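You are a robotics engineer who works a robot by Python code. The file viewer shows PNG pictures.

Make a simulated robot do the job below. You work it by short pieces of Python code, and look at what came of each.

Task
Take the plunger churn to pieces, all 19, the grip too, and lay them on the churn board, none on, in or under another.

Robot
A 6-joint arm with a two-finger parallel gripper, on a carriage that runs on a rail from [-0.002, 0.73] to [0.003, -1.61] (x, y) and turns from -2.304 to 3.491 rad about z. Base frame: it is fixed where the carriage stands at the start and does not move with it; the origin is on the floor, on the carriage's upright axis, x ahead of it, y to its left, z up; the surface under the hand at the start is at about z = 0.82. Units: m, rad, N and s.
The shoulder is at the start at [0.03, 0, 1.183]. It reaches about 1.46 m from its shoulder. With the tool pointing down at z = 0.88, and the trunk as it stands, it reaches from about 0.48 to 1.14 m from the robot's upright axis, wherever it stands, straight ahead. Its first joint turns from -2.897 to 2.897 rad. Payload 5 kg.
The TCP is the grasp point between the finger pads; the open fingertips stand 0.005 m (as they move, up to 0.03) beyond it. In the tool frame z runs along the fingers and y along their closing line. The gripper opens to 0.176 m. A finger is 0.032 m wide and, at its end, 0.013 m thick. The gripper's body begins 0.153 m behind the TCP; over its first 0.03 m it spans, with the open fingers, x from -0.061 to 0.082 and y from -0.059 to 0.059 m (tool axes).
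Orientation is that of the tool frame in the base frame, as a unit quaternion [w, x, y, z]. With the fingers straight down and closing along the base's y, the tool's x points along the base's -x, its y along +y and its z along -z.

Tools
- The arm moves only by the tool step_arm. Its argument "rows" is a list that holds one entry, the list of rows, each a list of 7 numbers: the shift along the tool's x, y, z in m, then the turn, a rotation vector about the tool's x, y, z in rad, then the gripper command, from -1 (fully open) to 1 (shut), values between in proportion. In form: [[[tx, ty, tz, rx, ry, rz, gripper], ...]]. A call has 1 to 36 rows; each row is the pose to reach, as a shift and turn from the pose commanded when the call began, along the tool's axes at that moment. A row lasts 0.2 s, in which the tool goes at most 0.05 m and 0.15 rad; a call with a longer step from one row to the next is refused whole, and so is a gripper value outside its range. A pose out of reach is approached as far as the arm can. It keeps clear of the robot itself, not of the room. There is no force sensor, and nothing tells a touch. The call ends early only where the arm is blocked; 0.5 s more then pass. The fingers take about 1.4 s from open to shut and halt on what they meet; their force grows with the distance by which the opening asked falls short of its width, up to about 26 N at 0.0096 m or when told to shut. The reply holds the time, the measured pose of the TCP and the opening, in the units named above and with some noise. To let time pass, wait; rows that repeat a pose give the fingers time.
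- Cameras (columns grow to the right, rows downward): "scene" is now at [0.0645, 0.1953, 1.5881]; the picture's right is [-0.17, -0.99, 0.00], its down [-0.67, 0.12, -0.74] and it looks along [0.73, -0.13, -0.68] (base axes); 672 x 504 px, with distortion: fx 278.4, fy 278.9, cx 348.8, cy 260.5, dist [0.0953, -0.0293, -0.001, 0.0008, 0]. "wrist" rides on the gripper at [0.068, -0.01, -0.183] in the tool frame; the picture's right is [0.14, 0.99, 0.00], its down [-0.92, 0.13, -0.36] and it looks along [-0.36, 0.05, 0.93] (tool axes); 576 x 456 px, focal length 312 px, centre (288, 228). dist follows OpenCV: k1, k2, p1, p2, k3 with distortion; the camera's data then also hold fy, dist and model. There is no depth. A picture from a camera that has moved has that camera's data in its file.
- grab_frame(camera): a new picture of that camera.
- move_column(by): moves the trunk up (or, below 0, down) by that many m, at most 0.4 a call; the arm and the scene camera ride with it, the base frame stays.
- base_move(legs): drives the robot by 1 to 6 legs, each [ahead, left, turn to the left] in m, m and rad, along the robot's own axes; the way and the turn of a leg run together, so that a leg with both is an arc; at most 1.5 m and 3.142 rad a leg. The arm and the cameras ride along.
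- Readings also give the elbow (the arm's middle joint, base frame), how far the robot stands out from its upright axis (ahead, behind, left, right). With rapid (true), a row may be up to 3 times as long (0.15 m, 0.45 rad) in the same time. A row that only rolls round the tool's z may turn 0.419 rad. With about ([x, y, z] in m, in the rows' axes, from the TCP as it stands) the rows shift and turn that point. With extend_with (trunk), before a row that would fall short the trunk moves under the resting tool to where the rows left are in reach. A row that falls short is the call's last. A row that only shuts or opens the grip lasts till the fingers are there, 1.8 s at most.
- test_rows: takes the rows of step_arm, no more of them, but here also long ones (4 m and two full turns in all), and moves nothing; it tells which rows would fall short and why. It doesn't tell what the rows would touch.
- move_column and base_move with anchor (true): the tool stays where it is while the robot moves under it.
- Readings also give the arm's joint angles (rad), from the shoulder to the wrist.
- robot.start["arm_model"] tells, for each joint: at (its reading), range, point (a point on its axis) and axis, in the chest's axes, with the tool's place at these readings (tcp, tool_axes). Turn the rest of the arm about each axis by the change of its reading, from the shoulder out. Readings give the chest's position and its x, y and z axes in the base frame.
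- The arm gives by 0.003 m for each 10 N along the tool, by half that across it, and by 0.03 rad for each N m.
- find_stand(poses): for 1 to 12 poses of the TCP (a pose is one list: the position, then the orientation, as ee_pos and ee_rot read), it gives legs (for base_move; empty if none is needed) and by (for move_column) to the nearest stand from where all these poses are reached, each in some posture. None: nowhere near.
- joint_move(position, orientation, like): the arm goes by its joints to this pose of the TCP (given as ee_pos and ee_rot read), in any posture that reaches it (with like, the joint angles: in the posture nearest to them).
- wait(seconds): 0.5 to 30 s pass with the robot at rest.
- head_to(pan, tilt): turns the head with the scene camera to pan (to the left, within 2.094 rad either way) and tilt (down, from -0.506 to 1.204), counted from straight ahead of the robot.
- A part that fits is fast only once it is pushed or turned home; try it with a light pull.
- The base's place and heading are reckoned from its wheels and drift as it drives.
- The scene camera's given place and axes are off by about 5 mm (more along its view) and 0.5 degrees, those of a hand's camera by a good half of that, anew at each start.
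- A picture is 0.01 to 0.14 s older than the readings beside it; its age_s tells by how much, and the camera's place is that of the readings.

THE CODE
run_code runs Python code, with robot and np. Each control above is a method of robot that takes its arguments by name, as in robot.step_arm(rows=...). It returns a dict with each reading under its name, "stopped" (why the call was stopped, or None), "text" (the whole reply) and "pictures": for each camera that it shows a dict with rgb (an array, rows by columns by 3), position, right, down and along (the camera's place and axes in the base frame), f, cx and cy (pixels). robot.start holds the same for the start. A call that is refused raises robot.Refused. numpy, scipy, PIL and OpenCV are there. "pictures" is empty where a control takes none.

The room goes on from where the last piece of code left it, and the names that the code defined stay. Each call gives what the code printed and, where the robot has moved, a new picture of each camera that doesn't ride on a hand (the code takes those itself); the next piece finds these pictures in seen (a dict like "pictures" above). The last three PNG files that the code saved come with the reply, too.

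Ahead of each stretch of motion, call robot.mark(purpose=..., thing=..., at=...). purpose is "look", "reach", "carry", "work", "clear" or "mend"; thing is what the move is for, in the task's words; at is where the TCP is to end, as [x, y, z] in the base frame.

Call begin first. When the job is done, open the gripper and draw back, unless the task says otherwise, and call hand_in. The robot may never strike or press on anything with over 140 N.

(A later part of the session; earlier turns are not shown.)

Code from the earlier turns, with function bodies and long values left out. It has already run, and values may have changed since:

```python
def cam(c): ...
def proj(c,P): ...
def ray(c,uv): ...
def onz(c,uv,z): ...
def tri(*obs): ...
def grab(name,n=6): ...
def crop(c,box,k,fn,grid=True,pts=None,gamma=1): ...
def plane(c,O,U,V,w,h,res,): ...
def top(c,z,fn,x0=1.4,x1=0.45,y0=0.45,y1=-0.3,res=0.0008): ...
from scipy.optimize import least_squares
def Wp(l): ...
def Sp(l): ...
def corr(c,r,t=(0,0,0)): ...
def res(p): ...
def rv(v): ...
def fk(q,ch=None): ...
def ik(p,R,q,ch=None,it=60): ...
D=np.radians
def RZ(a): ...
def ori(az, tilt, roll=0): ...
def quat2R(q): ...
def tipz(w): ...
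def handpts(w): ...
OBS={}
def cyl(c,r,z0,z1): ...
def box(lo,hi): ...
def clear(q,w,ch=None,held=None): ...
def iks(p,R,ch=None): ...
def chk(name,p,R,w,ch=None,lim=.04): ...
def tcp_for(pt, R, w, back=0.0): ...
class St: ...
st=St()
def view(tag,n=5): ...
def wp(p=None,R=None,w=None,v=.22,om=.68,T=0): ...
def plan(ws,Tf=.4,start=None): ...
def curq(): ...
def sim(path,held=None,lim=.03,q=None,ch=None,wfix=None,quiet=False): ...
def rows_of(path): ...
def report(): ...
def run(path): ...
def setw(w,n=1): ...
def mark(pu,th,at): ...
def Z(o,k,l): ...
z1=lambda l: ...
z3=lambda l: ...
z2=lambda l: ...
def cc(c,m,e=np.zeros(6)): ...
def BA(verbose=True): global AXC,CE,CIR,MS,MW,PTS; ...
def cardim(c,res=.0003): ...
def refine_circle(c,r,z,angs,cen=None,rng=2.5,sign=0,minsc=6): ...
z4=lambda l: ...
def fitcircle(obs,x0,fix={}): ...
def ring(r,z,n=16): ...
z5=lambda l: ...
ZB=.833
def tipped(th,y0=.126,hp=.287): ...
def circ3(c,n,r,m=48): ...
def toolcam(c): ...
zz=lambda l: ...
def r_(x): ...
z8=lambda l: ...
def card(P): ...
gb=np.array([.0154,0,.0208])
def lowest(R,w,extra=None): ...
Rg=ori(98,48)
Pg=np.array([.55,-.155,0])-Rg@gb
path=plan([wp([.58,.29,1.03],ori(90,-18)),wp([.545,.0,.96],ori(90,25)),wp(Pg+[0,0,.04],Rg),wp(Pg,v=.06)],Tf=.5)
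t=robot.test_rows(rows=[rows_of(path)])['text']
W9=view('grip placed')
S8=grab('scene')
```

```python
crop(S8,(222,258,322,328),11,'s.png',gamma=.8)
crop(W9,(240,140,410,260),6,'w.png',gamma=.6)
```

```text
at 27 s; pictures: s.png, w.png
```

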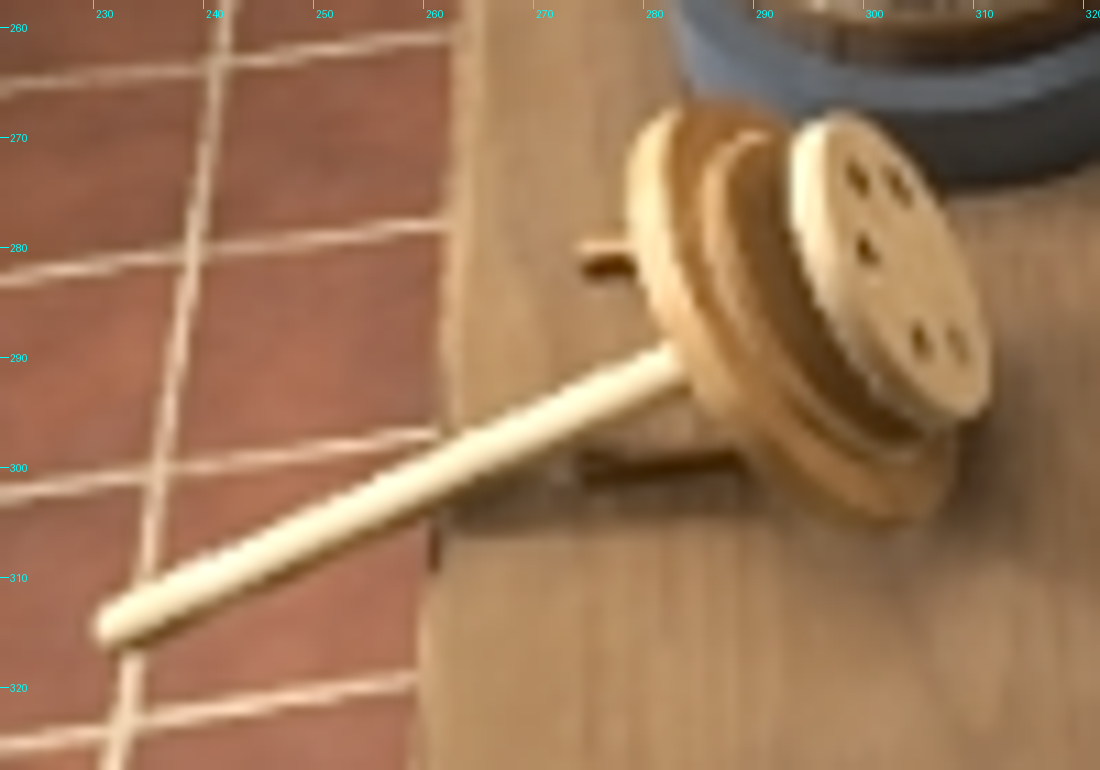

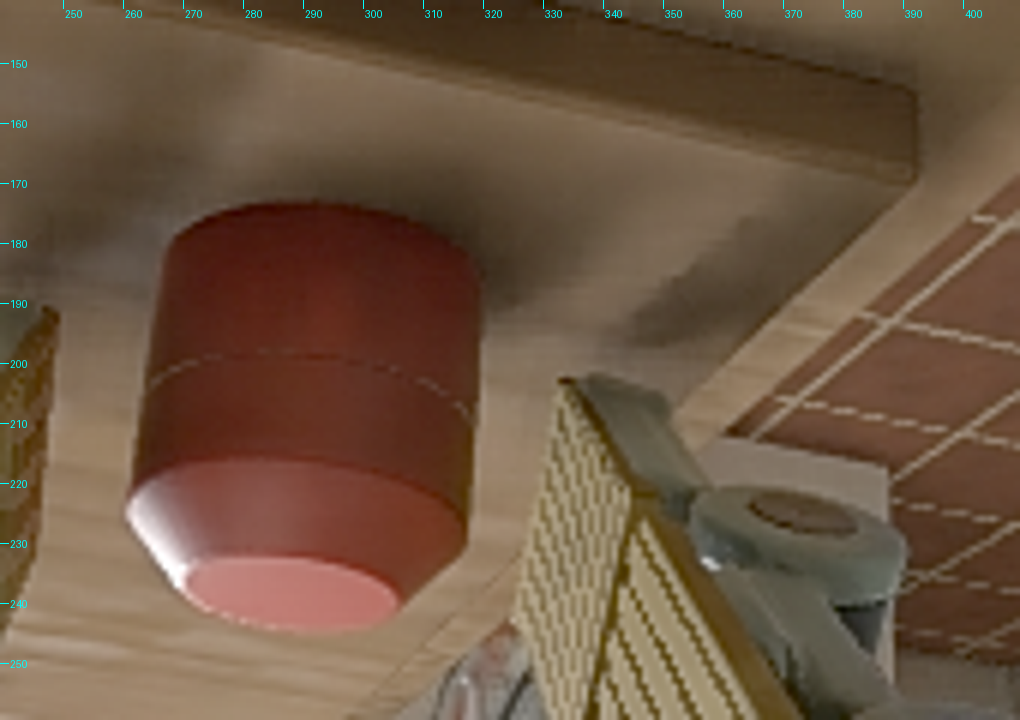

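```python
c9=cc(W9,MW);z9=lambda l:np.array(Z((240,140),6,l))
ob=[(0,.019,z9([(170,243),(230,210),(310,201),(400,214),(465,252)])),(.0298,.019,z9([(128,508),(180,473),(270,458),(380,472),(460,520)])),(.0378,.012,z9([(185,585),(220,563),(280,555),(350,568),(398,600),(350,630),(280,630),(215,610)]))]
def r_(x):
    o=[]
    for h,r,p in ob:
        C=proj(c9,circ3(x+[0,0,h],[0,0,1],r,1440));o+=list(np.linalg.norm(p[:,None]-C,axis=2).min(1))
    return o
f=least_squares(r_,[.55,-.155,.833],x_scale=.001);print('grip',f.x,np.mean(f.fun))
print('NR',tri((c9,z9([(916,185)])[0]),(CE['S4'],Z((400,270),12,[(585,742)])[0])))
S8c=cc(S8,MS);W8c=CE['W8']
tipP,e=tri((S8c,Z((222,258),11,[(103,627)])[0]),(W8c,Z((220,0),4,[(222,1140)])[0]));print('tip',tipP,e)
zz=lambda l:np.array(Z((220,0),4,l));zs=lambda l:np.array(Z((222,258),11,l))
ob=[(W8c,0,.072,zz([(82,265),(110,215),(200,183),(290,175),(400,188),(500,230),(565,285),(575,330),(530,385),(440,410),(200,375),(120,325)])),(W8c,.021,.024,zz([(237,378),(270,360),(320,356),(375,372),(400,398),(370,421),(260,405)])),
(S8c,0,.072,zs([(627,190),(635,270),(690,385),(760,465)])),(W8c,-.012,.072,zz([(130,160),(200,133),(300,123),(400,138),(500,178)]))]
def nn(a,b): return np.array([np.sin(b),np.cos(a)*np.cos(b),-np.sin(a)*np.cos(b)])
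def r_(x):
    o=[];n=nn(x[3],x[4])
    for c,h,r,p in ob:
        C=proj(c,circ3(x[:3]+n*h,n,r,1440));o+=list(np.linalg.norm(p[:,None]-C,axis=2).min(1))
    return o
f=least_squares(r_,[.72,.27,.895,.5,0],x_scale=[.001]*3+[.02]*2);print('lid',f.x,np.degrees(f.x[3:]),np.mean(f.fun))
colP=f.x[:3]+nn(*f.x[3:])*.021;sd=tipP-colP;print(colP,np.linalg.norm(sd));sd/=np.linalg.norm(sd);print(sd,np.degrees(np.arcsin(sd[2])))
ob=[(W8c,0,.049,zz([(185,128),(230,75),(320,52),(420,70),(490,125)])),(W8c,.011,.049,zz([(205,128),(260,100),(330,91),(410,108),(480,158)])),(S8c,0,.049,zs([(835,120),(880,135),(940,215),(985,330),(980,405),(940,405),(870,320),(825,210)]))]
def r_(x):
    o=[]
    for c,h,r,p in ob:
        C=proj(c,circ3(colP-sd*(x[0]-(x[2] if h else 0))+[x[3],0,x[4]],sd,x[1],1440));o+=list(np.linalg.norm(p[:,None]-C,axis=2).min(1))
    return o
f=least_squares(r_,[.07,.049,.011,0,0],x_scale=.001);print('head',f.x,np.mean(f.fun))
```

```text
grip [ 0.5506 -0.1579  0.8321] 0.35210010493799826
NR (array([ 0.5007, -0.2008,  0.8311]), [0.0002, 0.0002])
tip [0.7196 0.486  0.796 ] [0.0003, 0.0003]
lid [0.7191 0.2647 0.892  0.5382 0.0038] [30.8339  0.2165] 0.4102265927355817
[0.7192 0.2827 0.8812] 0.22046266511441154
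[ 0.0018  0.9223 -0.3866] -22.740488324881206
head [0.0613 0.049  0.0114 0.0006 0.0038] 0.18879812340025648
at 27 s; pictures: none, as the robot has not moved
```

```python
ZB=.832;OBS['table']=box([.48,-.228,0],[1.478,.388,ZB]);OBS['grip']=cyl(np.array([.55,-.158]),.019,.8,.87)
Rs=ori(90,-62.7);pin=colP+sd*.030+[0,0,.001]
Ps=pin-Rs[:,2]*(.027-.012)
path=plan([wp(st.p+[0,0,.055],v=.15),wp([.545,.0,.98],ori(90,25)),wp([.575,.27,1.04],ori(90,-25)),wp([.70,.40,.97],ori(90,-58),w=.05),wp(Ps+[0,.03,.035],Rs),wp(Ps,v=.08)],Tf=.5)
s=sim(path);t=robot.test_rows(rows=[rows_of(path)])['text'];print(t,Ps)
```

```text
rows 24 err 0.0000 maxdq [0.16 0.12 0.17 0.37 0.16 0.51] qend [-0.73  1.18  1.34 -0.72  1.54 -0.44] min|q6| 0.39 minq4 1.30 {'table:fing': (0.008, 0), 'wheel:fing': (-0.03, 23), 'shaft:fing': (0.014, 19), 'shaft:body': (0.013, 23), 'grip:fing': (0.011, 0)}
every row is in reach [0.7192 0.3237 0.8775]
at 27 s; pictures: scene
```

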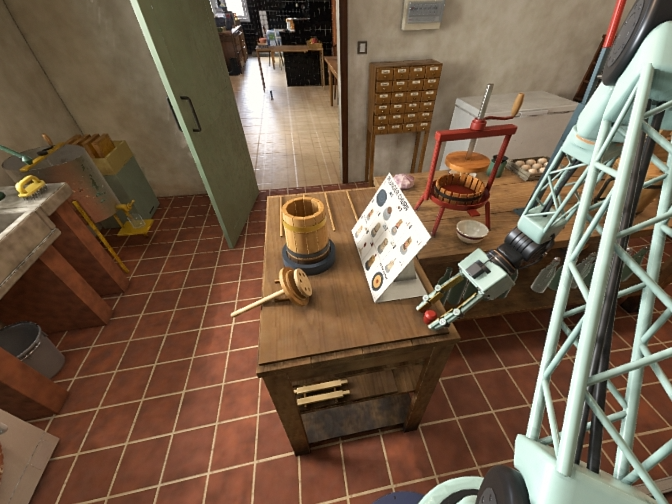

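```python
def ocyl(c,n,r,h0,h1):
    def f(P):
        d=P-c;h=d@n;dr=np.linalg.norm(d-h[:,None]*n,axis=1)-r;dz=np.maximum(h-h1,h0-h)
        return np.where((dr<0)&(dz<0),np.maximum(dr,dz),np.hypot(np.maximum(dr,0),np.maximum(dz,0)))
    return f
OBS['wheel']=ocyl(np.array([.7191,.2647,.892]),nn(.538,0),.072,-.05,0);OBS['shaft']=ocyl(colP,sd,.0085,0,.221)
s=sim(path)
if s['worst']['wheel:fing'][0]>.012:
    mark('clear','the grip',st.p+[0,0,.055]);mark('reach','the dasher',Ps);run(path)
W10=view('shaft pre');crop(W10,(0,0,576,456),2,'w.png',pts=proj(cc(W10,MW),[colP,pin,tipP]))
```

```text
rows 24 err 0.0000 maxdq [0.16 0.12 0.17 0.37 0.16 0.51] qend [-0.73  1.18  1.34 -0.72  1.54 -0.44] min|q6| 0.39 minq4 1.30 {'table:fing': (0.008, 0), 'wheel:fing': (0.029, 23), 'shaft:fing': (0.016, 23), 'grip:fing': (0.011, 0)}
t 33.0 pos [0.7187, 0.3239, 0.8771] dp [-0.0005  0.0002 -0.0004] dr [-0.003 -0.005 -0.002] width 0.0509 q [-0.73  1.18  1.34 -0.72  1.54 -0.44] chest [0.0005, -0.0008, 1.1828] stopped None
at 33 s; pictures: scene, w.png
```

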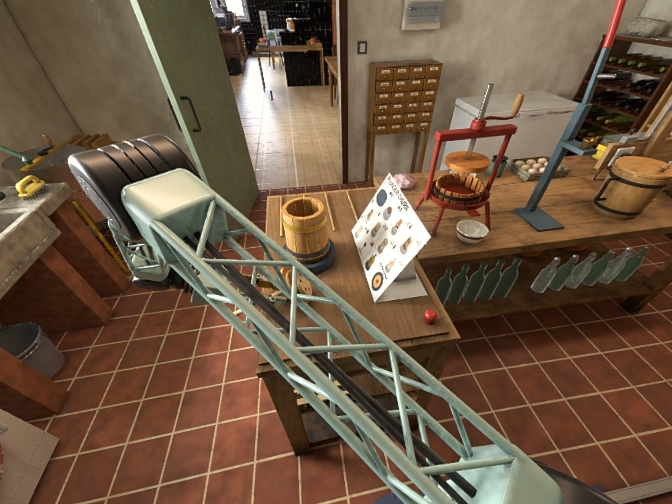

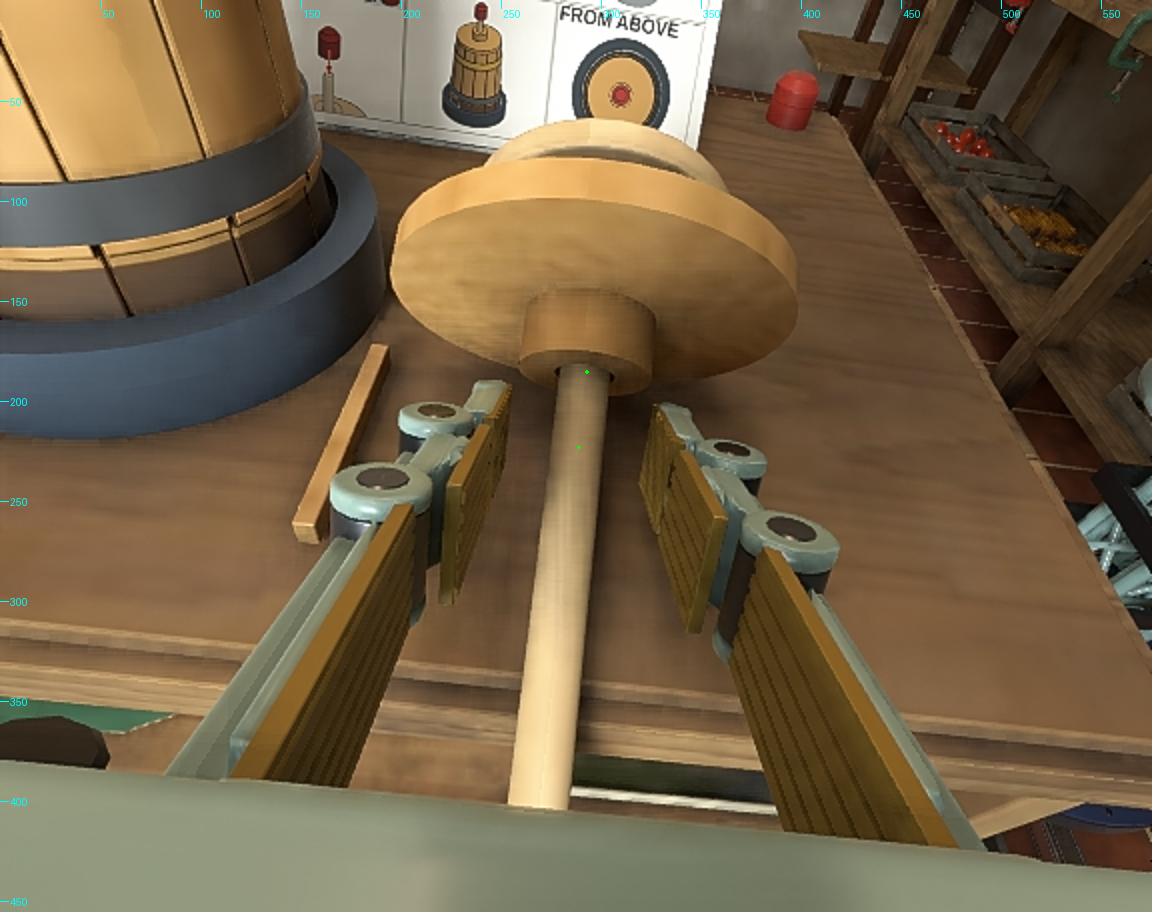

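```python
OBS.pop('wheel');OBS.pop('shaft')
ax_t=Rs.T@sd;pin_t=Rs.T@(pin-Ps);print(ax_t,pin_t)
hb_t=pin_t-ax_t*.091
dash=np.r_[circ3(hb_t,ax_t,.049,16),circ3(hb_t+ax_t*.024,ax_t,.073,16),circ3(hb_t+ax_t*.045,ax_t,.073,16),[hb_t+ax_t*h for h in np.linspace(.1,.285,6)]]
def jori(qa,qb,f): return fk(np.array(qa)+(np.array(qb)-qa)*f,np.array(st.r['chest position']))[1]
def pickq(p,R,like,ch=None):
    s=iks(np.array(p),R,ch);return min(s,key=lambda q:np.abs(q-like).sum())
DS=np.array([1.30,-.125,ZB]);Rd=ori(-40,50);print(Rd@ax_t)
Pd=DS-Rd@hb_t;qd=pickq(Pd,Rd,[0,1.2,.9,-1.2,.5,1.5]);print(Pd,qd)
R1=ori(90,-40);P1=np.array([.715,.31,.98]);q1=pickq(P1,R1,curq())
path=plan([wp(st.p+[0,0,.02],ori(90,-60),v=.1),wp(P1,R1),wp([.76,.2,1.18],jori(q1,qd,.3)),wp([.92,.08,1.235],jori(q1,qd,.6)),wp([1.16,-.04,1.22],jori(q1,qd,.95)),wp(Pd+[0,0.0,.13],Rd),wp(Pd+[0,0,.02],v=.15)],Tf=.5,start=(st.p,st.R,0.))
s=sim(path,held=dash,wfix=.017,lim=.04);print([round(float((R@ax_t)[2]),2) for p,R,w in path]);print(robot.test_rows(rows=[rows_of(path[:36])])['text'])
```

```text
[-0.7665 -0.0018 -0.6422] [ 0.    -0.     0.015]
[-0.0006 -0.0018  1.    ]
[ 1.2911 -0.1178  0.9326] [-0.0441  1.2648  0.8126 -1.0631  0.6342  1.4989]
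rows 33 err 0.0000 maxdq [0.04 0.1  0.09 0.05 0.1  0.11] qend [-0.04  1.25  0.81 -1.04  0.64  1.47] min|q6| 0.64 minq4 0.81 {'table:fing': (0.022, 0), 'table:held': (-0.008, 0), 'foot:held': (0.039, 0)}
[-0.38, -0.34, -0.25, -0.13, -0.03, 0.03, 0.07, 0.12, 0.18, 0.24, 0.3, 0.38, 0.45, 0.53, 0.6, 0.67, 0.74, 0.81, 0.86, 0.91, 0.95, 0.98, 0.99, 1.0, 1.0, 1.0, 1.0, 1.0, 1.0, 1.0, 1.0, 1.0, 1.0]
every row is in reach
at 33 s; pictures: scene
```

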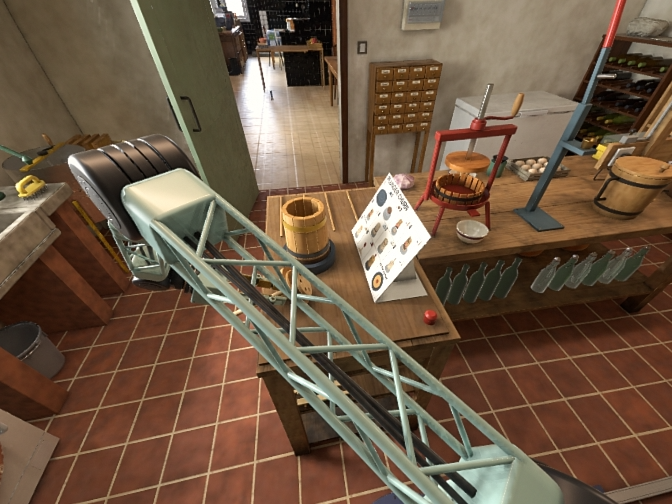

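```python
setw(0.)
if .012<st.r['width']<.021:
    mark('carry','the dasher',Pd);run(path)
W11=view('dasher above');S9=grab('scene')
c=cc(W11,MW);crop(W11,(0,0,576,456),2,'w.png',pts=proj(c,np.r_[circ3(st.p+st.R@hb_t,[0,0,1],.049),circ3(st.p+st.R@hb_t+[0,0,.036],[0,0,1],.072),circ3(st.p+st.R@hb_t+[0,0,.057],[0,0,1],.024)]))
```

```text
t 33.7 pos [0.719, 0.3238, 0.8768] dp [-0.0002  0.0001 -0.0007] dr [-0.002 -0.002 -0.   ] width 0.018 q [-0.73  1.18  1.34 -0.72  1.54 -0.44] chest [0.0006, -0.0008, 1.1828] stopped None
t 40.7 pos [1.2911, -0.1185, 0.9542] dp [-0.     -0.0007  0.0016] dr [ 0.001 -0.006  0.002] width 0.0174 q [-0.04  1.24  0.82 -1.05  0.64  1.48] chest [0.0006, -0.0008, 1.1829] stopped None
at 41 s; pictures: scene, w.png
```

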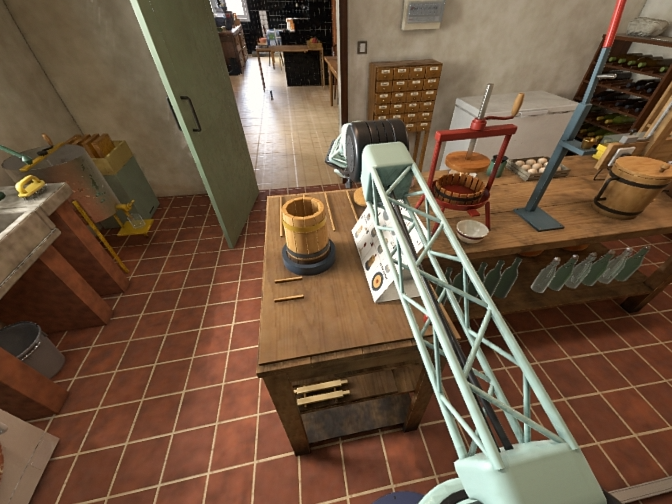

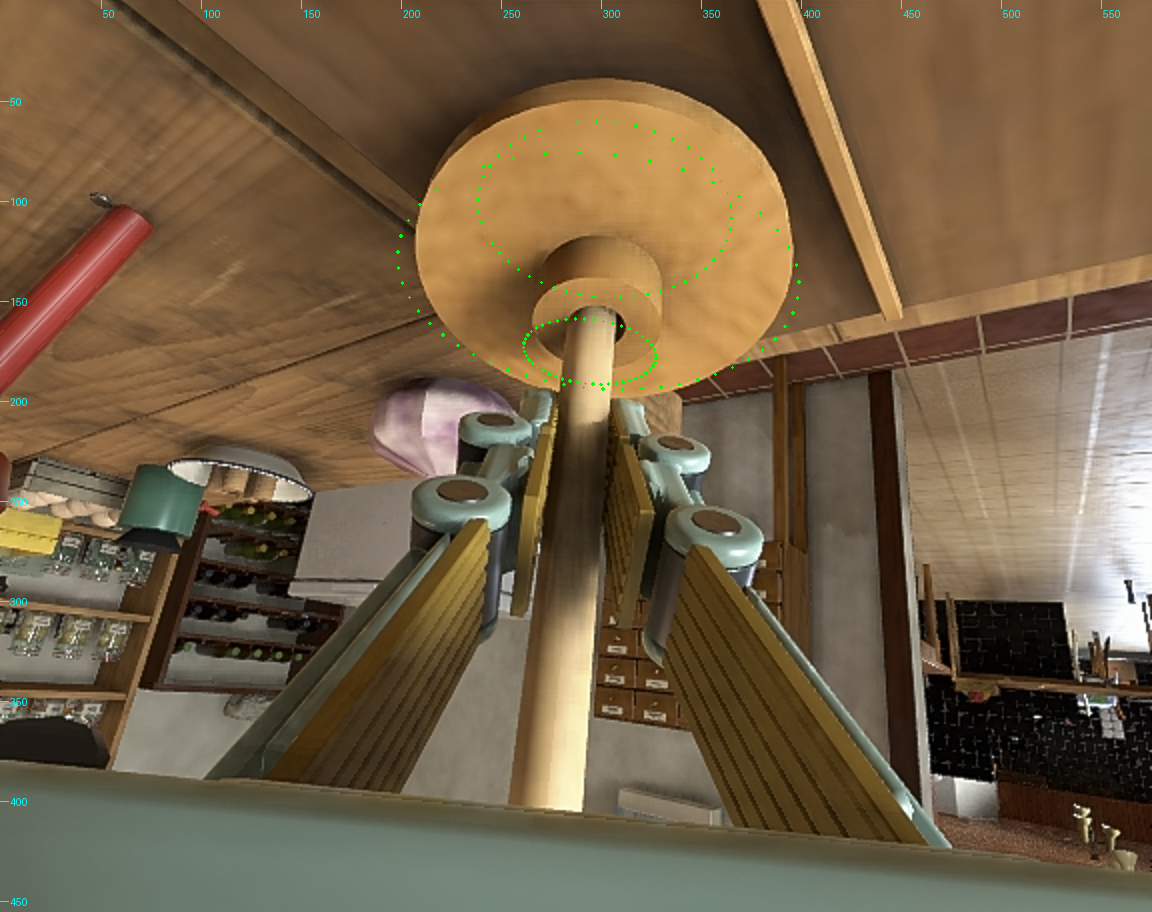

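```python
crop(W11,(190,20,420,220),5,'w.png',gamma=.8)
crop(W11,(230,140,350,420),4,'w2.png',gamma=.8)
```

```text
at 41 s; pictures: w.png, w2.png
```

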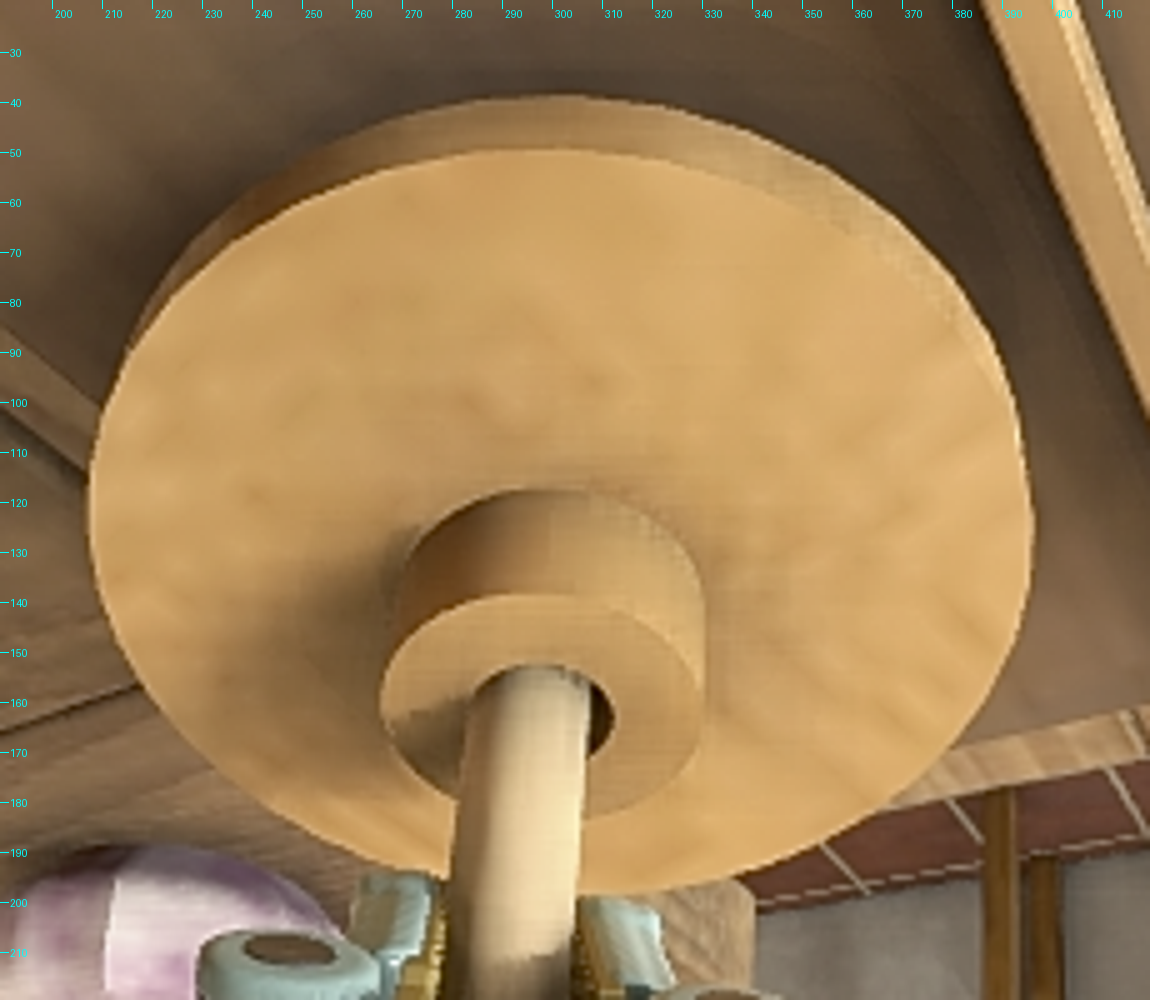

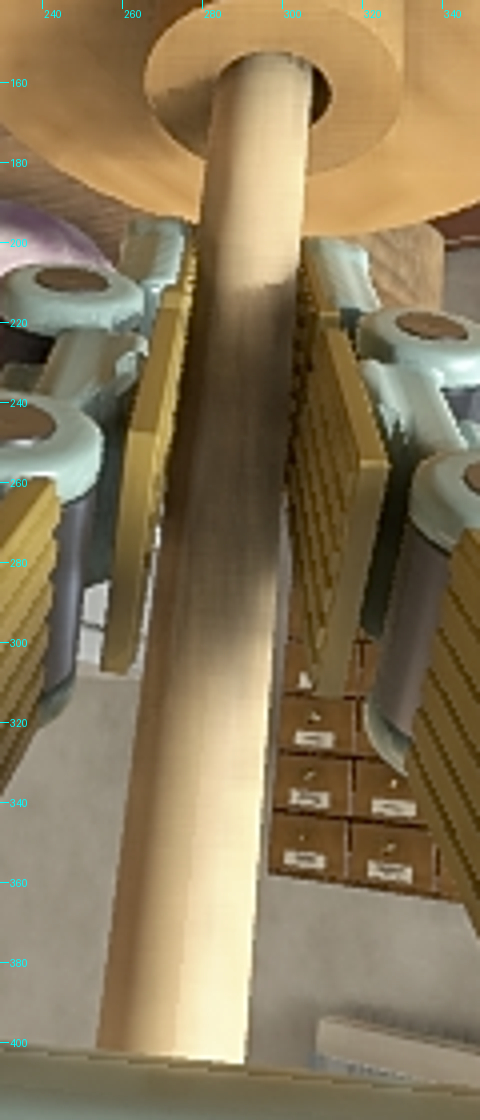

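```python
def fitbody(obs,x0,n0=(0,0,1)):
    # obs: (camera, h, r, pts); pose = centre + two lean angles
    def N(x): v=np.array(n0,float)+[x[3],x[4],0];return v/np.linalg.norm(v)
    def r_(x):
        o=[];n=N(x)
        for c,h,r,p in obs:
            C=proj(c,circ3(x[:3]+n*h,n,r,360));p=np.array(p);i=np.linalg.norm(p[:,None]-C,axis=2).argmin(1)
            t=C[(i+1)%360]-C[i-1];t/=np.linalg.norm(t,axis=1,keepdims=True);e=p-C[i];o+=list(e[:,0]*t[:,1]-e[:,1]*t[:,0])
        return o
    f=least_squares(r_,np.r_[x0,0,0],x_scale=[.001]*3+[.02]*2,diff_step=None,loss='soft_l1');return f.x[:3],N(f.x),np.abs(f.fun).mean()
c=cc(W11,MW);zz=lambda l:Z((190,20),5,l)
ob=[(c,0,.072,zz([(88,510),(130,355),(240,240),(380,173),(540,149),(700,168),(1015,410),(1034,530),(1010,660),(950,750),(850,825),(730,877),(620,893),(380,865),(260,805),(140,686)])),
(c,.021,.024,zz([(380,705),(410,638),(470,603),(540,594),(630,612),(690,665),(700,735),(660,790),(595,817),(410,770),(450,798)])),(c,0,.024,zz([(410,555),(460,505),(530,487),(580,490)]))]
cl,nl,e=fitbody(ob,[1.3,-.125,.88]);print(cl,nl,np.degrees(np.arccos(nl[2])),e)
# shaft: two silhouette planes
def shaftfit(c,L,R_,r):
    ns=[]
    for l in(L,R_):
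        p,v=ray(c,l);n=np.linalg.svd(v)[2][-1];ns.append(n)
    d=np.cross(*ns);d/=np.linalg.norm(d);return d*np.sign(d[2])
z2=lambda l:Z((230,140),4,l)
d=shaftfit(c,z2([(212,105),(200,220),(140,690),(120,860),(97,1040)]),z2([(311,80),(303,220),(268,720),(256,880),(245,1055)]),.0085);print('shaft dir',d,np.degrees(np.arccos(d[2])))
print('batten',onz(c,[(446,155),(393,0)],.842),'board edge',onz(c,[(68,0),(205,101)],.832))
```

```text
[ 1.306  -0.1276  0.8754] [-0.1656  0.1405  0.9761] 12.54063953731443 0.33458450892401986
shaft dir [-0.1727  0.1374  0.9753] 12.75228218191623
batten [[ 1.424  -0.0418  0.842 ]
 [ 1.2576 -0.0401  0.842 ]] board edge [[ 1.162  -0.2145  0.832 ]
 [ 1.2677 -0.2062  0.832 ]]
at 41 s; pictures: none, as the robot has not moved
```

```python
az=np.array([np.cos(D(-39.3)),np.sin(D(-39.3)),0])
ws=[wp(st.p+[0,0,-.002],v=.03),wp(st.p+az*.012+[0,0,-.0052],v=.04),wp(st.p+az*.024+[0,0,-.0095],v=.04)]
path=plan(ws,Tf=.2);sim(path,wfix=.018)
mark('carry','the dasher',path[-1][0]);run(path)
W12=view('dasher down')
mark('clear','the dasher',st.p);setw(.068)
W13=view('dasher free')
crop(W12,(190,20,420,240),4,'w0.png',gamma=.8);crop(W13,(190,20,420,240),5,'w.png',gamma=.8)
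```

```text
rows 5 err 0.0000 maxdq [0.   0.02 0.03 0.02 0.01 0.03] qend [-0.03  1.3   0.7  -0.98  0.66  1.38] min|q6| 0.64 minq4 0.70 {}
t 41.9 pos [1.3074, -0.1328, 0.9443] dp [-0.0023  0.0002  0.0012] dr [ 0.     0.002 -0.001] width 0.0174 q [-0.03  1.3   0.7  -0.97  0.66  1.37] chest [0.0001, -0.0006, 1.1828] stopped None
t 42.8 pos [1.3092, -0.132, 0.9432] dp [-0.0005  0.001   0.0001] dr [0.002 0.002 0.   ] width 0.0678 q [-0.03  1.3   0.7  -0.97  0.66  1.38] chest [0.0005, -0.0008, 1.1828] stopped None
at 43 s; pictures: scene, w0.png, w.png
```

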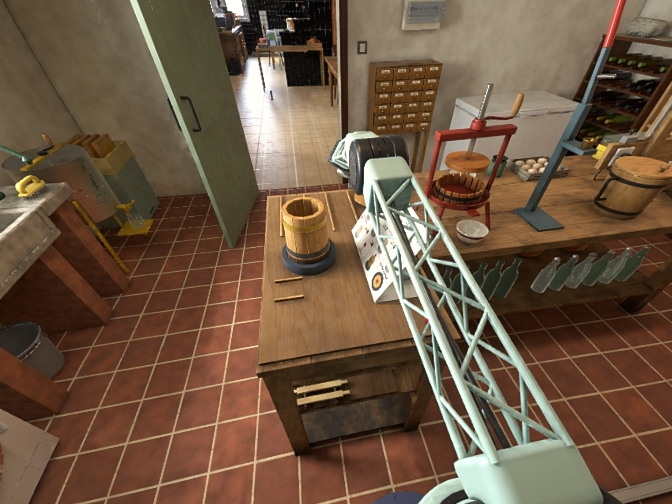

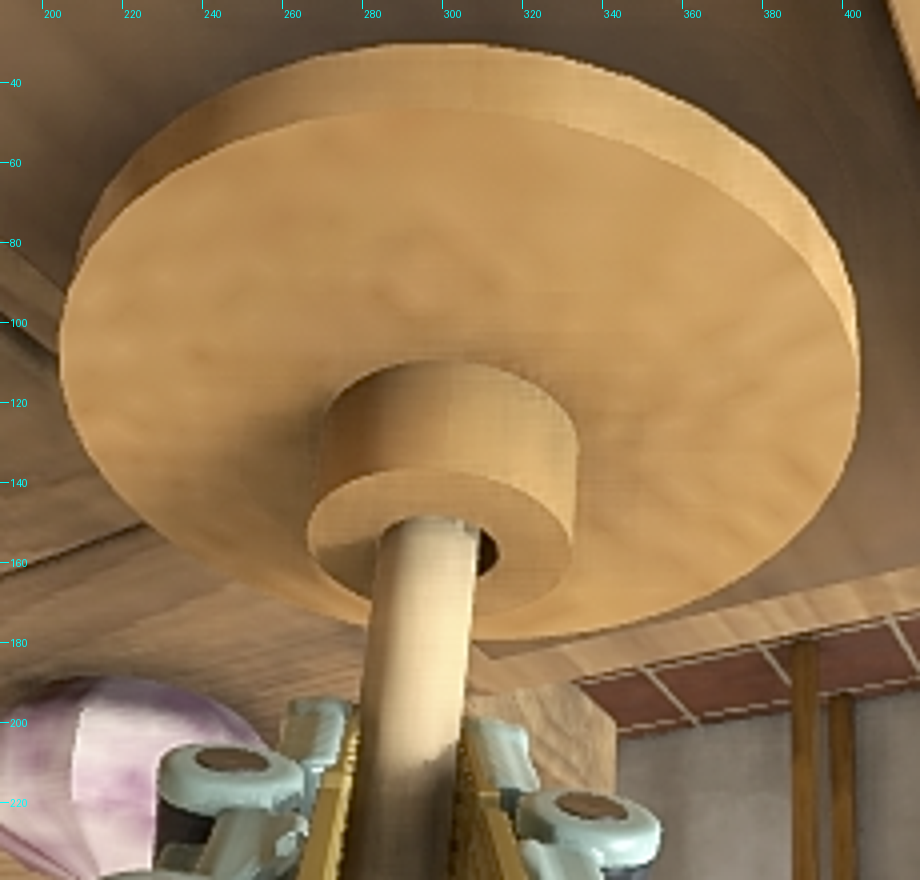

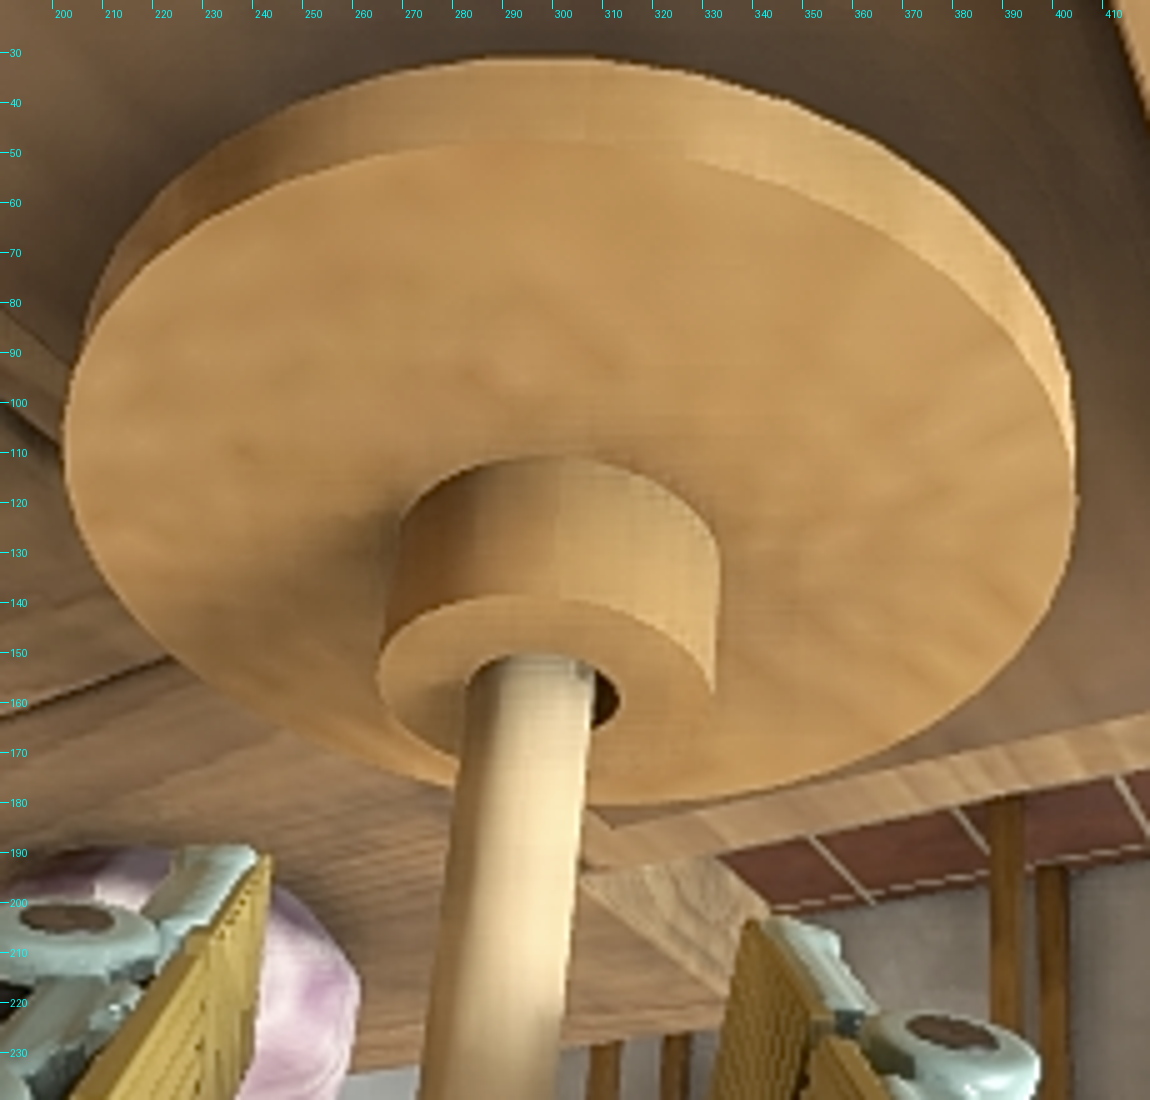

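```python
c=cc(W13,MW);zz=lambda l:Z((190,20),5,l)
ob=[(c,0,.072,zz([(63,440),(95,328),(200,225),(350,160),(700,160),(850,212),(980,300),(1060,400),(1077,500),(1050,610),(950,712),(800,780),(630,804),(400,775),(300,735),(172,658),(95,560)])),
(c,.021,.024,zz([(378,680),(400,636),(460,603),(530,594),(620,607),(685,645),(714,695),(400,727),(450,762)])),(c,0,.024,zz([(402,520),(460,475),(550,454),(640,470),(700,510)]))]
cl,nl,e=fitbody(ob,[1.31,-.13,.87]);print(cl,nl,e)
zt=cl[2]+.021
hole=fitcircle([(c,zz([(466,690),(490,664),(535,654),(580,663),(610,683),(620,703),(610,722),(595,732)]),1)],[*cl[:2],zt,.0115],{'z':zt});print('hole',hole)
pl=onz(c,zz([(466,697),(594,706)]),zt);print('shaft sides',pl,np.linalg.norm(pl[0]-pl[1]))
sh=fitcircle([(c,zz([(466,697),(490,665),(535,655),(575,667),(594,700)]),1)],[*cl[:2],zt,.009],{'z':zt,'r':.009});print('shaft',sh)
print('board corner',onz(c,zz([(612,828)]),.832), 'lower edge',fitcircle([(c,zz([(150,200),(300,103),(540,58),(750,88),(950,190),(1050,320)]),1)],[*cl[:2],.86,.072],{'r':.072,'x':cl[0],'y':cl[1]}))
```

```text
[ 1.3121 -0.134   0.8648] [0.0073 0.0009 1.    ] 0.4827290394439267
hole (array([ 1.3133, -0.1352,  0.8858,  0.0111]), np.float64(0.1))
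shaft sides [[ 1.308  -0.1451  0.8858]
 [ 1.3181 -0.1294  0.8858]] 0.018578020779638604
shaft (array([ 1.311 , -0.1356,  0.8858,  0.009 ]), np.float64(0.45))
board corner [ 1.4382 -0.2024  0.832 ] lower edge (array([ 1.3121, -0.134 ,  0.8532,  0.072 ]), np.float64(0.15))
at 43 s; pictures: none, as the robot has not moved
```

```python
Rl=st.R.copy();corner=np.array([.016,0,.029])
LC=np.array([1.313,-.135,.865])
Pl=LC+[0,0,.0025]-az*.001-Rl@corner;print(Pl)
lt=Rl.T@(LC-Pl);up_t=Rl.T@[0,0,1]
lidp=np.r_[circ3(lt,up_t,.072,16),circ3(lt-up_t*.012,up_t,.072,16),circ3(lt-up_t*.022,up_t,.056,16)]
DSH=np.array([1.311,-.1357])
OBS['dashhead']=cyl(DSH,.049,.8,.843);OBS['dashshaft']=cyl(DSH,.009,.8,1.115)
p1=plan([wp(Pl,v=.1)],Tf=.3);q=sim(p1)['q']
off=np.array([-.0018,-.0006,0])
for X,a in((1.355,-20),(1.355,-12),(1.35,-5),(1.35,12)):
    R2=ori(a,50);LS=np.array([X,.018,ZB+.022+.008]);P2=LS-R2@lt
    p2=plan([wp(Pl+off+[0,0,.015],v=.05),wp(Pl+off+[0,0,.30],v=.13),wp([P2[0]-.025,-.02,1.17],ori((a-40)/2,50)),wp(P2+[-.005,0,.15],R2),wp(P2+[0,0,.025]),wp(P2,v=.06)],start=(Pl,Rl,0.))
    print(X,a,end=' ');sim(p2,held=lidp,wfix=.048,q=q,lim=.035)
```

```text
[ 1.3031 -0.1267  0.8984]
rows 4 err 0.0000 maxdq [0.   0.01 0.01 0.02 0.01 0.03] qend [-0.04  1.33  0.73 -1.04  0.64  1.47] min|q6| 0.64 minq4 0.70 {'dashhead:fing': (0.024, 3), 'dashshaft:fing': (0.023, 2)}
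1.355 -20 rows 26 err 0.0000 maxdq [0.02 0.04 0.04 0.05 0.07 0.06] qend [-0.1   1.33  0.73 -0.94  0.43  1.2 ] min|q6| 0.43 minq4 0.60 {'table:fing': (0.032, 25), 'table:held': (0.008, 25), 'barrel:arm': (0.019, 25), 'dashhead:fing': (0.026, 0), 'dashhead:held': (0.006, 0), 'dashshaft:fing': (0.013, 0), 'dashshaft:held': (0.015, 15)}
1.355 -12 rows 26 err 0.0000 maxdq [0.02 0.04 0.05 0.07 0.09 0.07] qend [-0.07  1.3   0.81 -0.88  0.28  1.05] min|q6| 0.28 minq4 0.61 {'table:fing': (0.032, 25), 'table:held': (0.008, 25), 'dashhead:fing': (0.026, 0), 'dashhead:held': (0.006, 0), 'dashshaft:fing': (0.013, 0), 'dashshaft:held': (0.016, 15)}
1.35 -5 rows 26 err 0.0000 maxdq [0.01 0.04 0.08 0.09 0.11 0.15] qend [-0.04  1.28  0.87 -0.67  0.16  0.74] min|q6| 0.16 minq4 0.62 {'table:fing': (0.032, 25), 'table:held': (0.008, 25), 'dashhead:fing': (0.026, 0), 'dashhead:held': (0.006, 0), 'dashshaft:fing': (0.013, 0), 'dashshaft:held': (0.016, 15)}
1.35 12 rows 27 err 0.0000 maxdq [0.02 0.05 0.09 0.41 0.12 0.49] qend [ 0.03  1.29  0.85  0.9   0.24 -1.04] min|q6| 0.24 minq4 0.62 {'card:arm': (0.026, 26), 'table:fing': (0.032, 26), 'table:held': (0.008, 26), 'dashhead:fing': (0.026, 0), 'dashhead:held': (0.006, 0), 'dashshaft:fing': (0.013, 0), 'dashshaft:held': (0.012, 15)}
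at 43 s; pictures: none, as the robot has not moved
```

```python
mark('reach','the lid',Pl);run(p1+[(Pl,Rl,0.)])
print(st.r['width'])
if .044<st.r['width']<.051:
    T=Pl+off+[0,0,.295];mark('carry','the lid',T)
    run(plan([wp(Pl+off+[0,0,.015],v=.05),wp(T,v=.13)]))
W14=view('lid up');S10=grab('scene')
crop(W14,(0,0,576,456),2,'w.png');crop(S10,(300,90,450,240),6,'s.png')
```

```text
t 45.1 pos [1.3037, -0.1262, 0.8975] dp [ 0.0006  0.0005 -0.0009] dr [0.002 0.002 0.   ] width 0.0458 q [-0.04  1.34  0.72 -1.03  0.64  1.46] chest [0.0006, -0.0008, 1.1828] stopped None
0.0458
t 48.7 pos [1.3008, -0.128, 1.1905] dp [-0.0005 -0.0007 -0.0029] dr [ 0.     0.002 -0.001] width 0.0458 q [-0.03  1.12  0.58 -0.74  0.86  1.06] chest [0.0007, -0.0008, 1.1828] stopped None
at 49 s; pictures: scene, w.png, s.png
```

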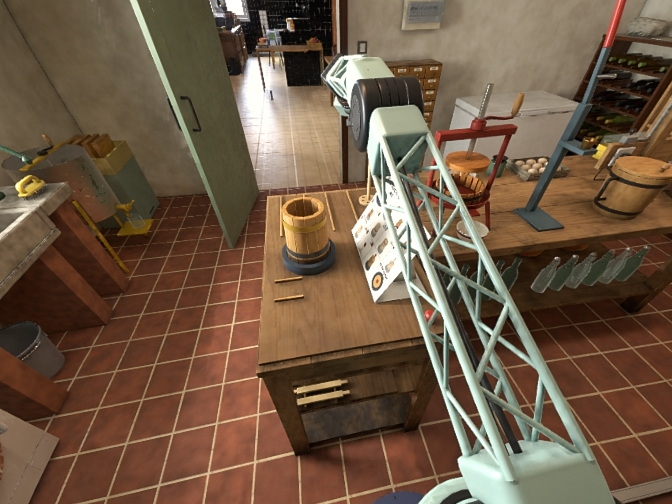

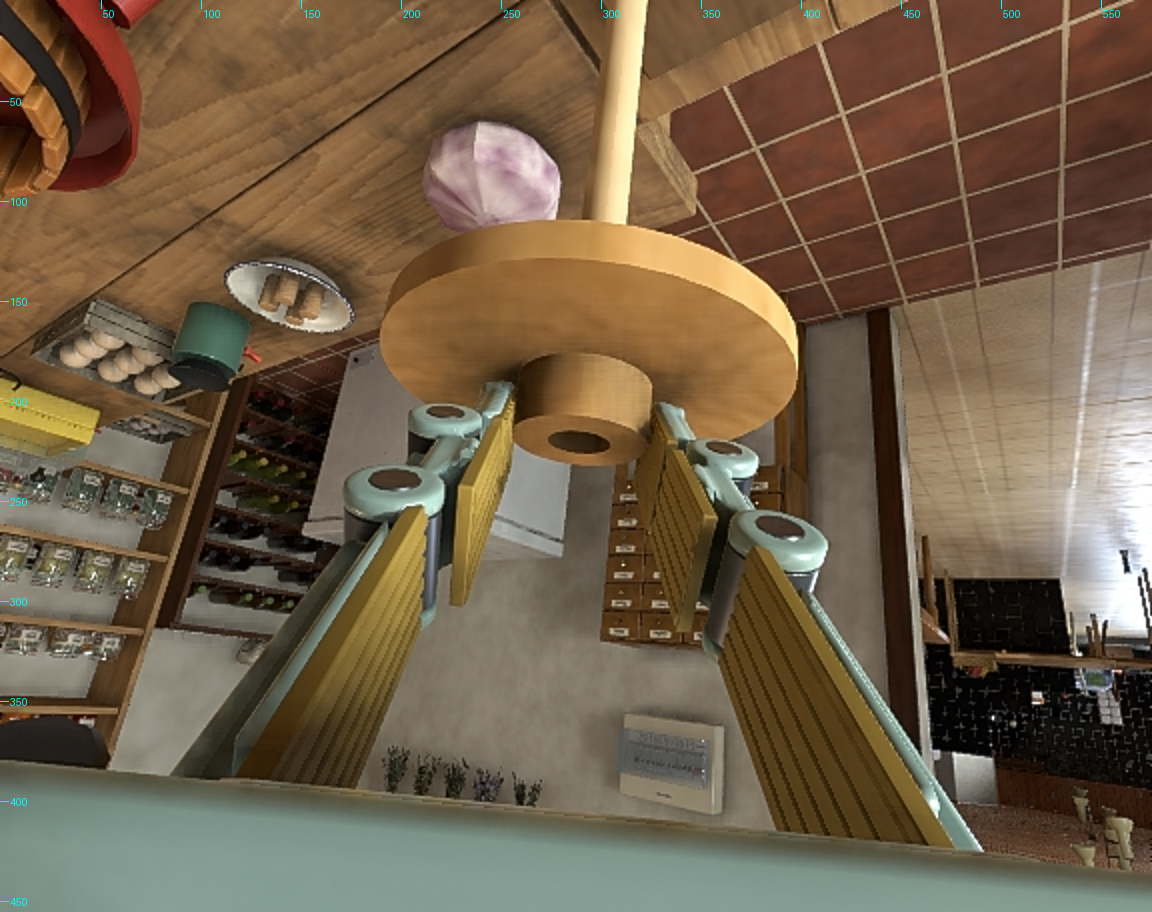

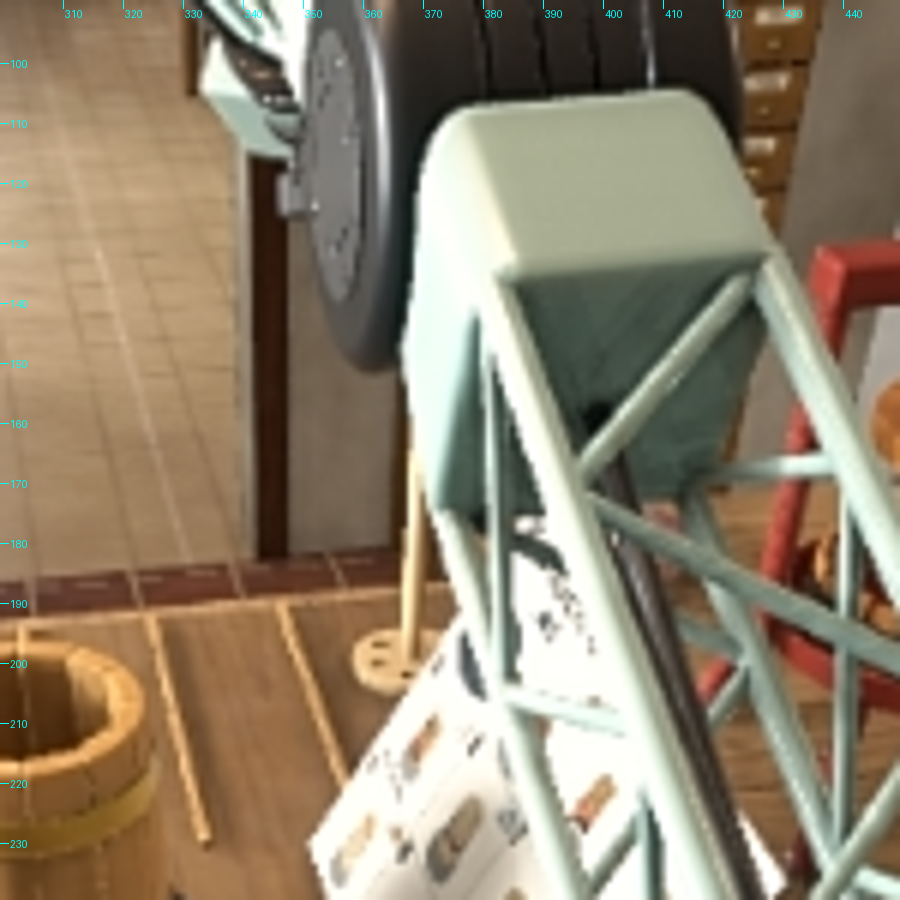

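```python
R2=ori(-12,50);LS=np.array([1.357,.018,.842+.022]);P2=LS-R2@lt
path=plan([wp([1.315,-.085,1.20],ori(-34,50),v=.15),wp([P2[0]-.02,.0,1.17],ori(-20,50)),wp(P2+[-.005,0,.13],R2),wp(P2+[0,0,.025]),wp(P2,v=.05)])
sim(path,held=lidp,wfix=.048,lim=.035)
mark('carry','the lid',P2);run(path)
W15=view('lid down');S11=grab('scene')
crop(W15,(0,0,576,456),2,'w.png')
```

```text
rows 14 err 0.0000 maxdq [0.01 0.04 0.07 0.06 0.1  0.07] qend [-0.07  1.3   0.8  -0.86  0.28  1.02] min|q6| 0.28 minq4 0.58 {'table:fing': (0.034, 13), 'table:held': (0.01, 13), 'dashshaft:held': (0.022, 2)}
t 51.8 pos [1.3445, 0.0221, 0.896] dp [ 0.0002  0.0014 -0.0014] dr [-0.    -0.002  0.001] width 0.0458 q [-0.07  1.31  0.8  -0.87  0.28  1.03] chest [0.0007, -0.0008, 1.1828] stopped None
at 52 s; pictures: scene, w.png
```

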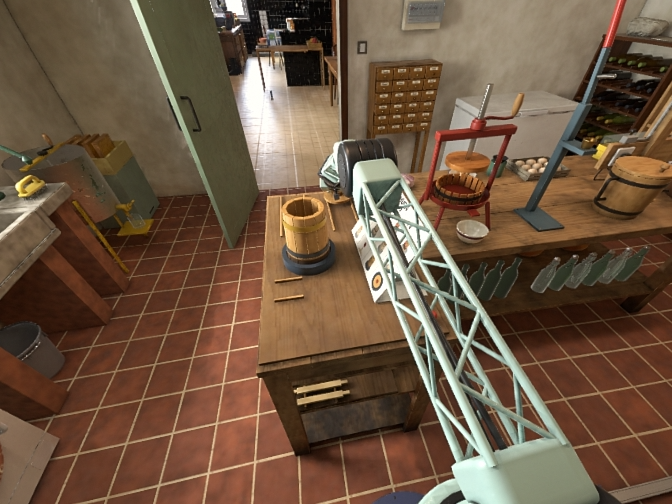

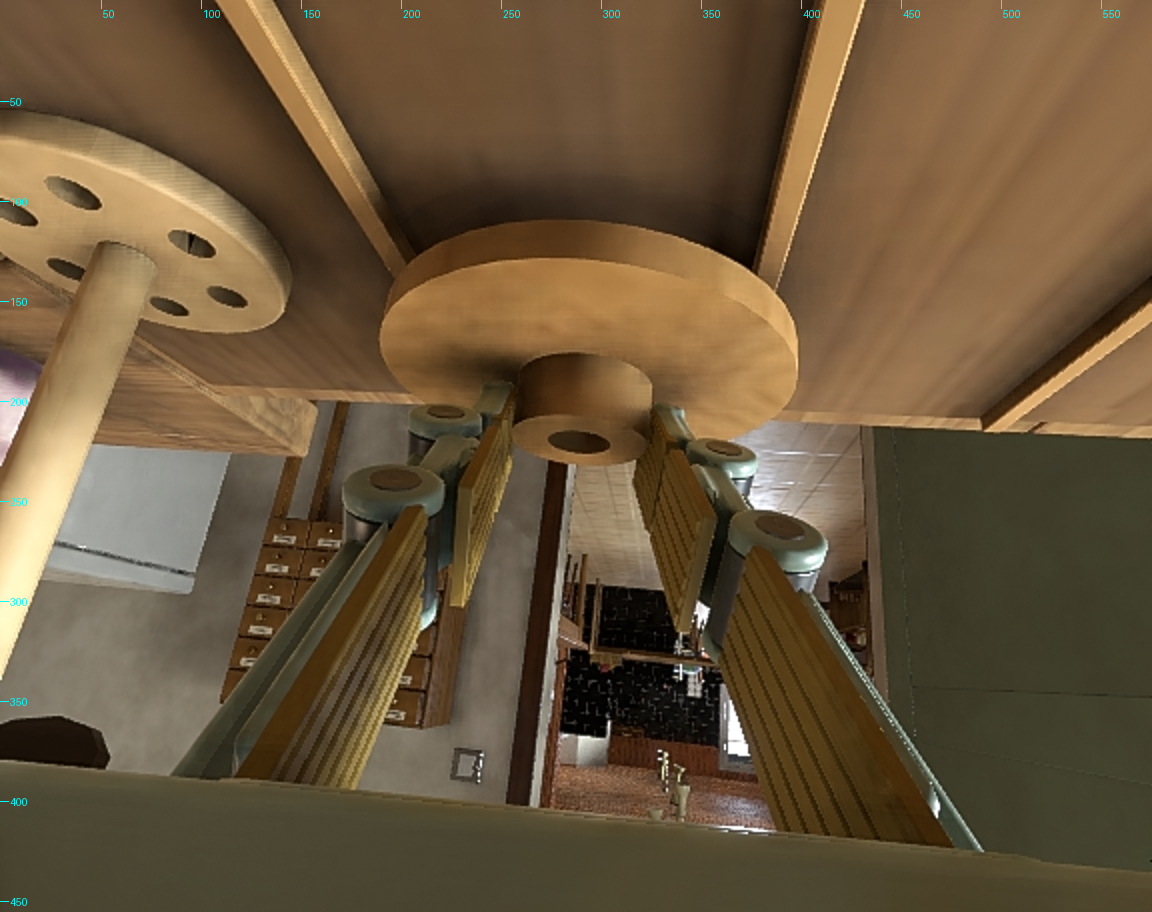

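```python
c=cc(W15,MW)
crop(W15,(90,0,450,160),3.3,'w.png',gamma=.7)
P=onz(c,[(108,0),(124,0),(191,134),(205,128),(412,0),(432,0),(381,139),(388,143)],.842);print(P)
print('far edge',onz(c,[(110,192.5),(195,194),(400,205),(480,208)],.832))
lc=st.p+st.R@lt;print(lc)
n_=nn(.538,0.0038);lc8=np.array([.7191,.2647,.892])
pts=np.array(Z((222,258),11,[(725,215),(735,160),(760,138),(730,270),(790,365),(860,440),(900,455)]))
def r_(x):
    C=proj(S8c,circ3(lc8-n_*.022,n_,x[0],1440));return np.linalg.norm(pts[:,None]-C,axis=2).min(1)
f=least_squares(r_,[.055],x_scale=.001);print('spigot',f.x,f.fun)
```

```text
[[ 1.2327 -0.0448  0.842 ]
 [ 1.233  -0.038   0.842 ]
 [ 1.3194 -0.0472  0.842 ]
 [ 1.3129 -0.0349  0.842 ]
 [ 1.2382  0.0727  0.842 ]
 [ 1.2385  0.0796  0.842 ]
 [ 1.3213  0.0747  0.842 ]
 [ 1.3253  0.0795  0.842 ]]
far edge [[ 1.4413 -0.1972  0.832 ]
 [ 1.435  -0.095   0.832 ]
 [ 1.4386  0.1104  0.832 ]
 [ 1.4369  0.1804  0.832 ]]
[1.357 0.018 0.864]
spigot [0.0553] [0.2099 0.6281 0.9932 1.0772 0.3163 0.5656 0.3156]
at 52 s; pictures: w.png
```

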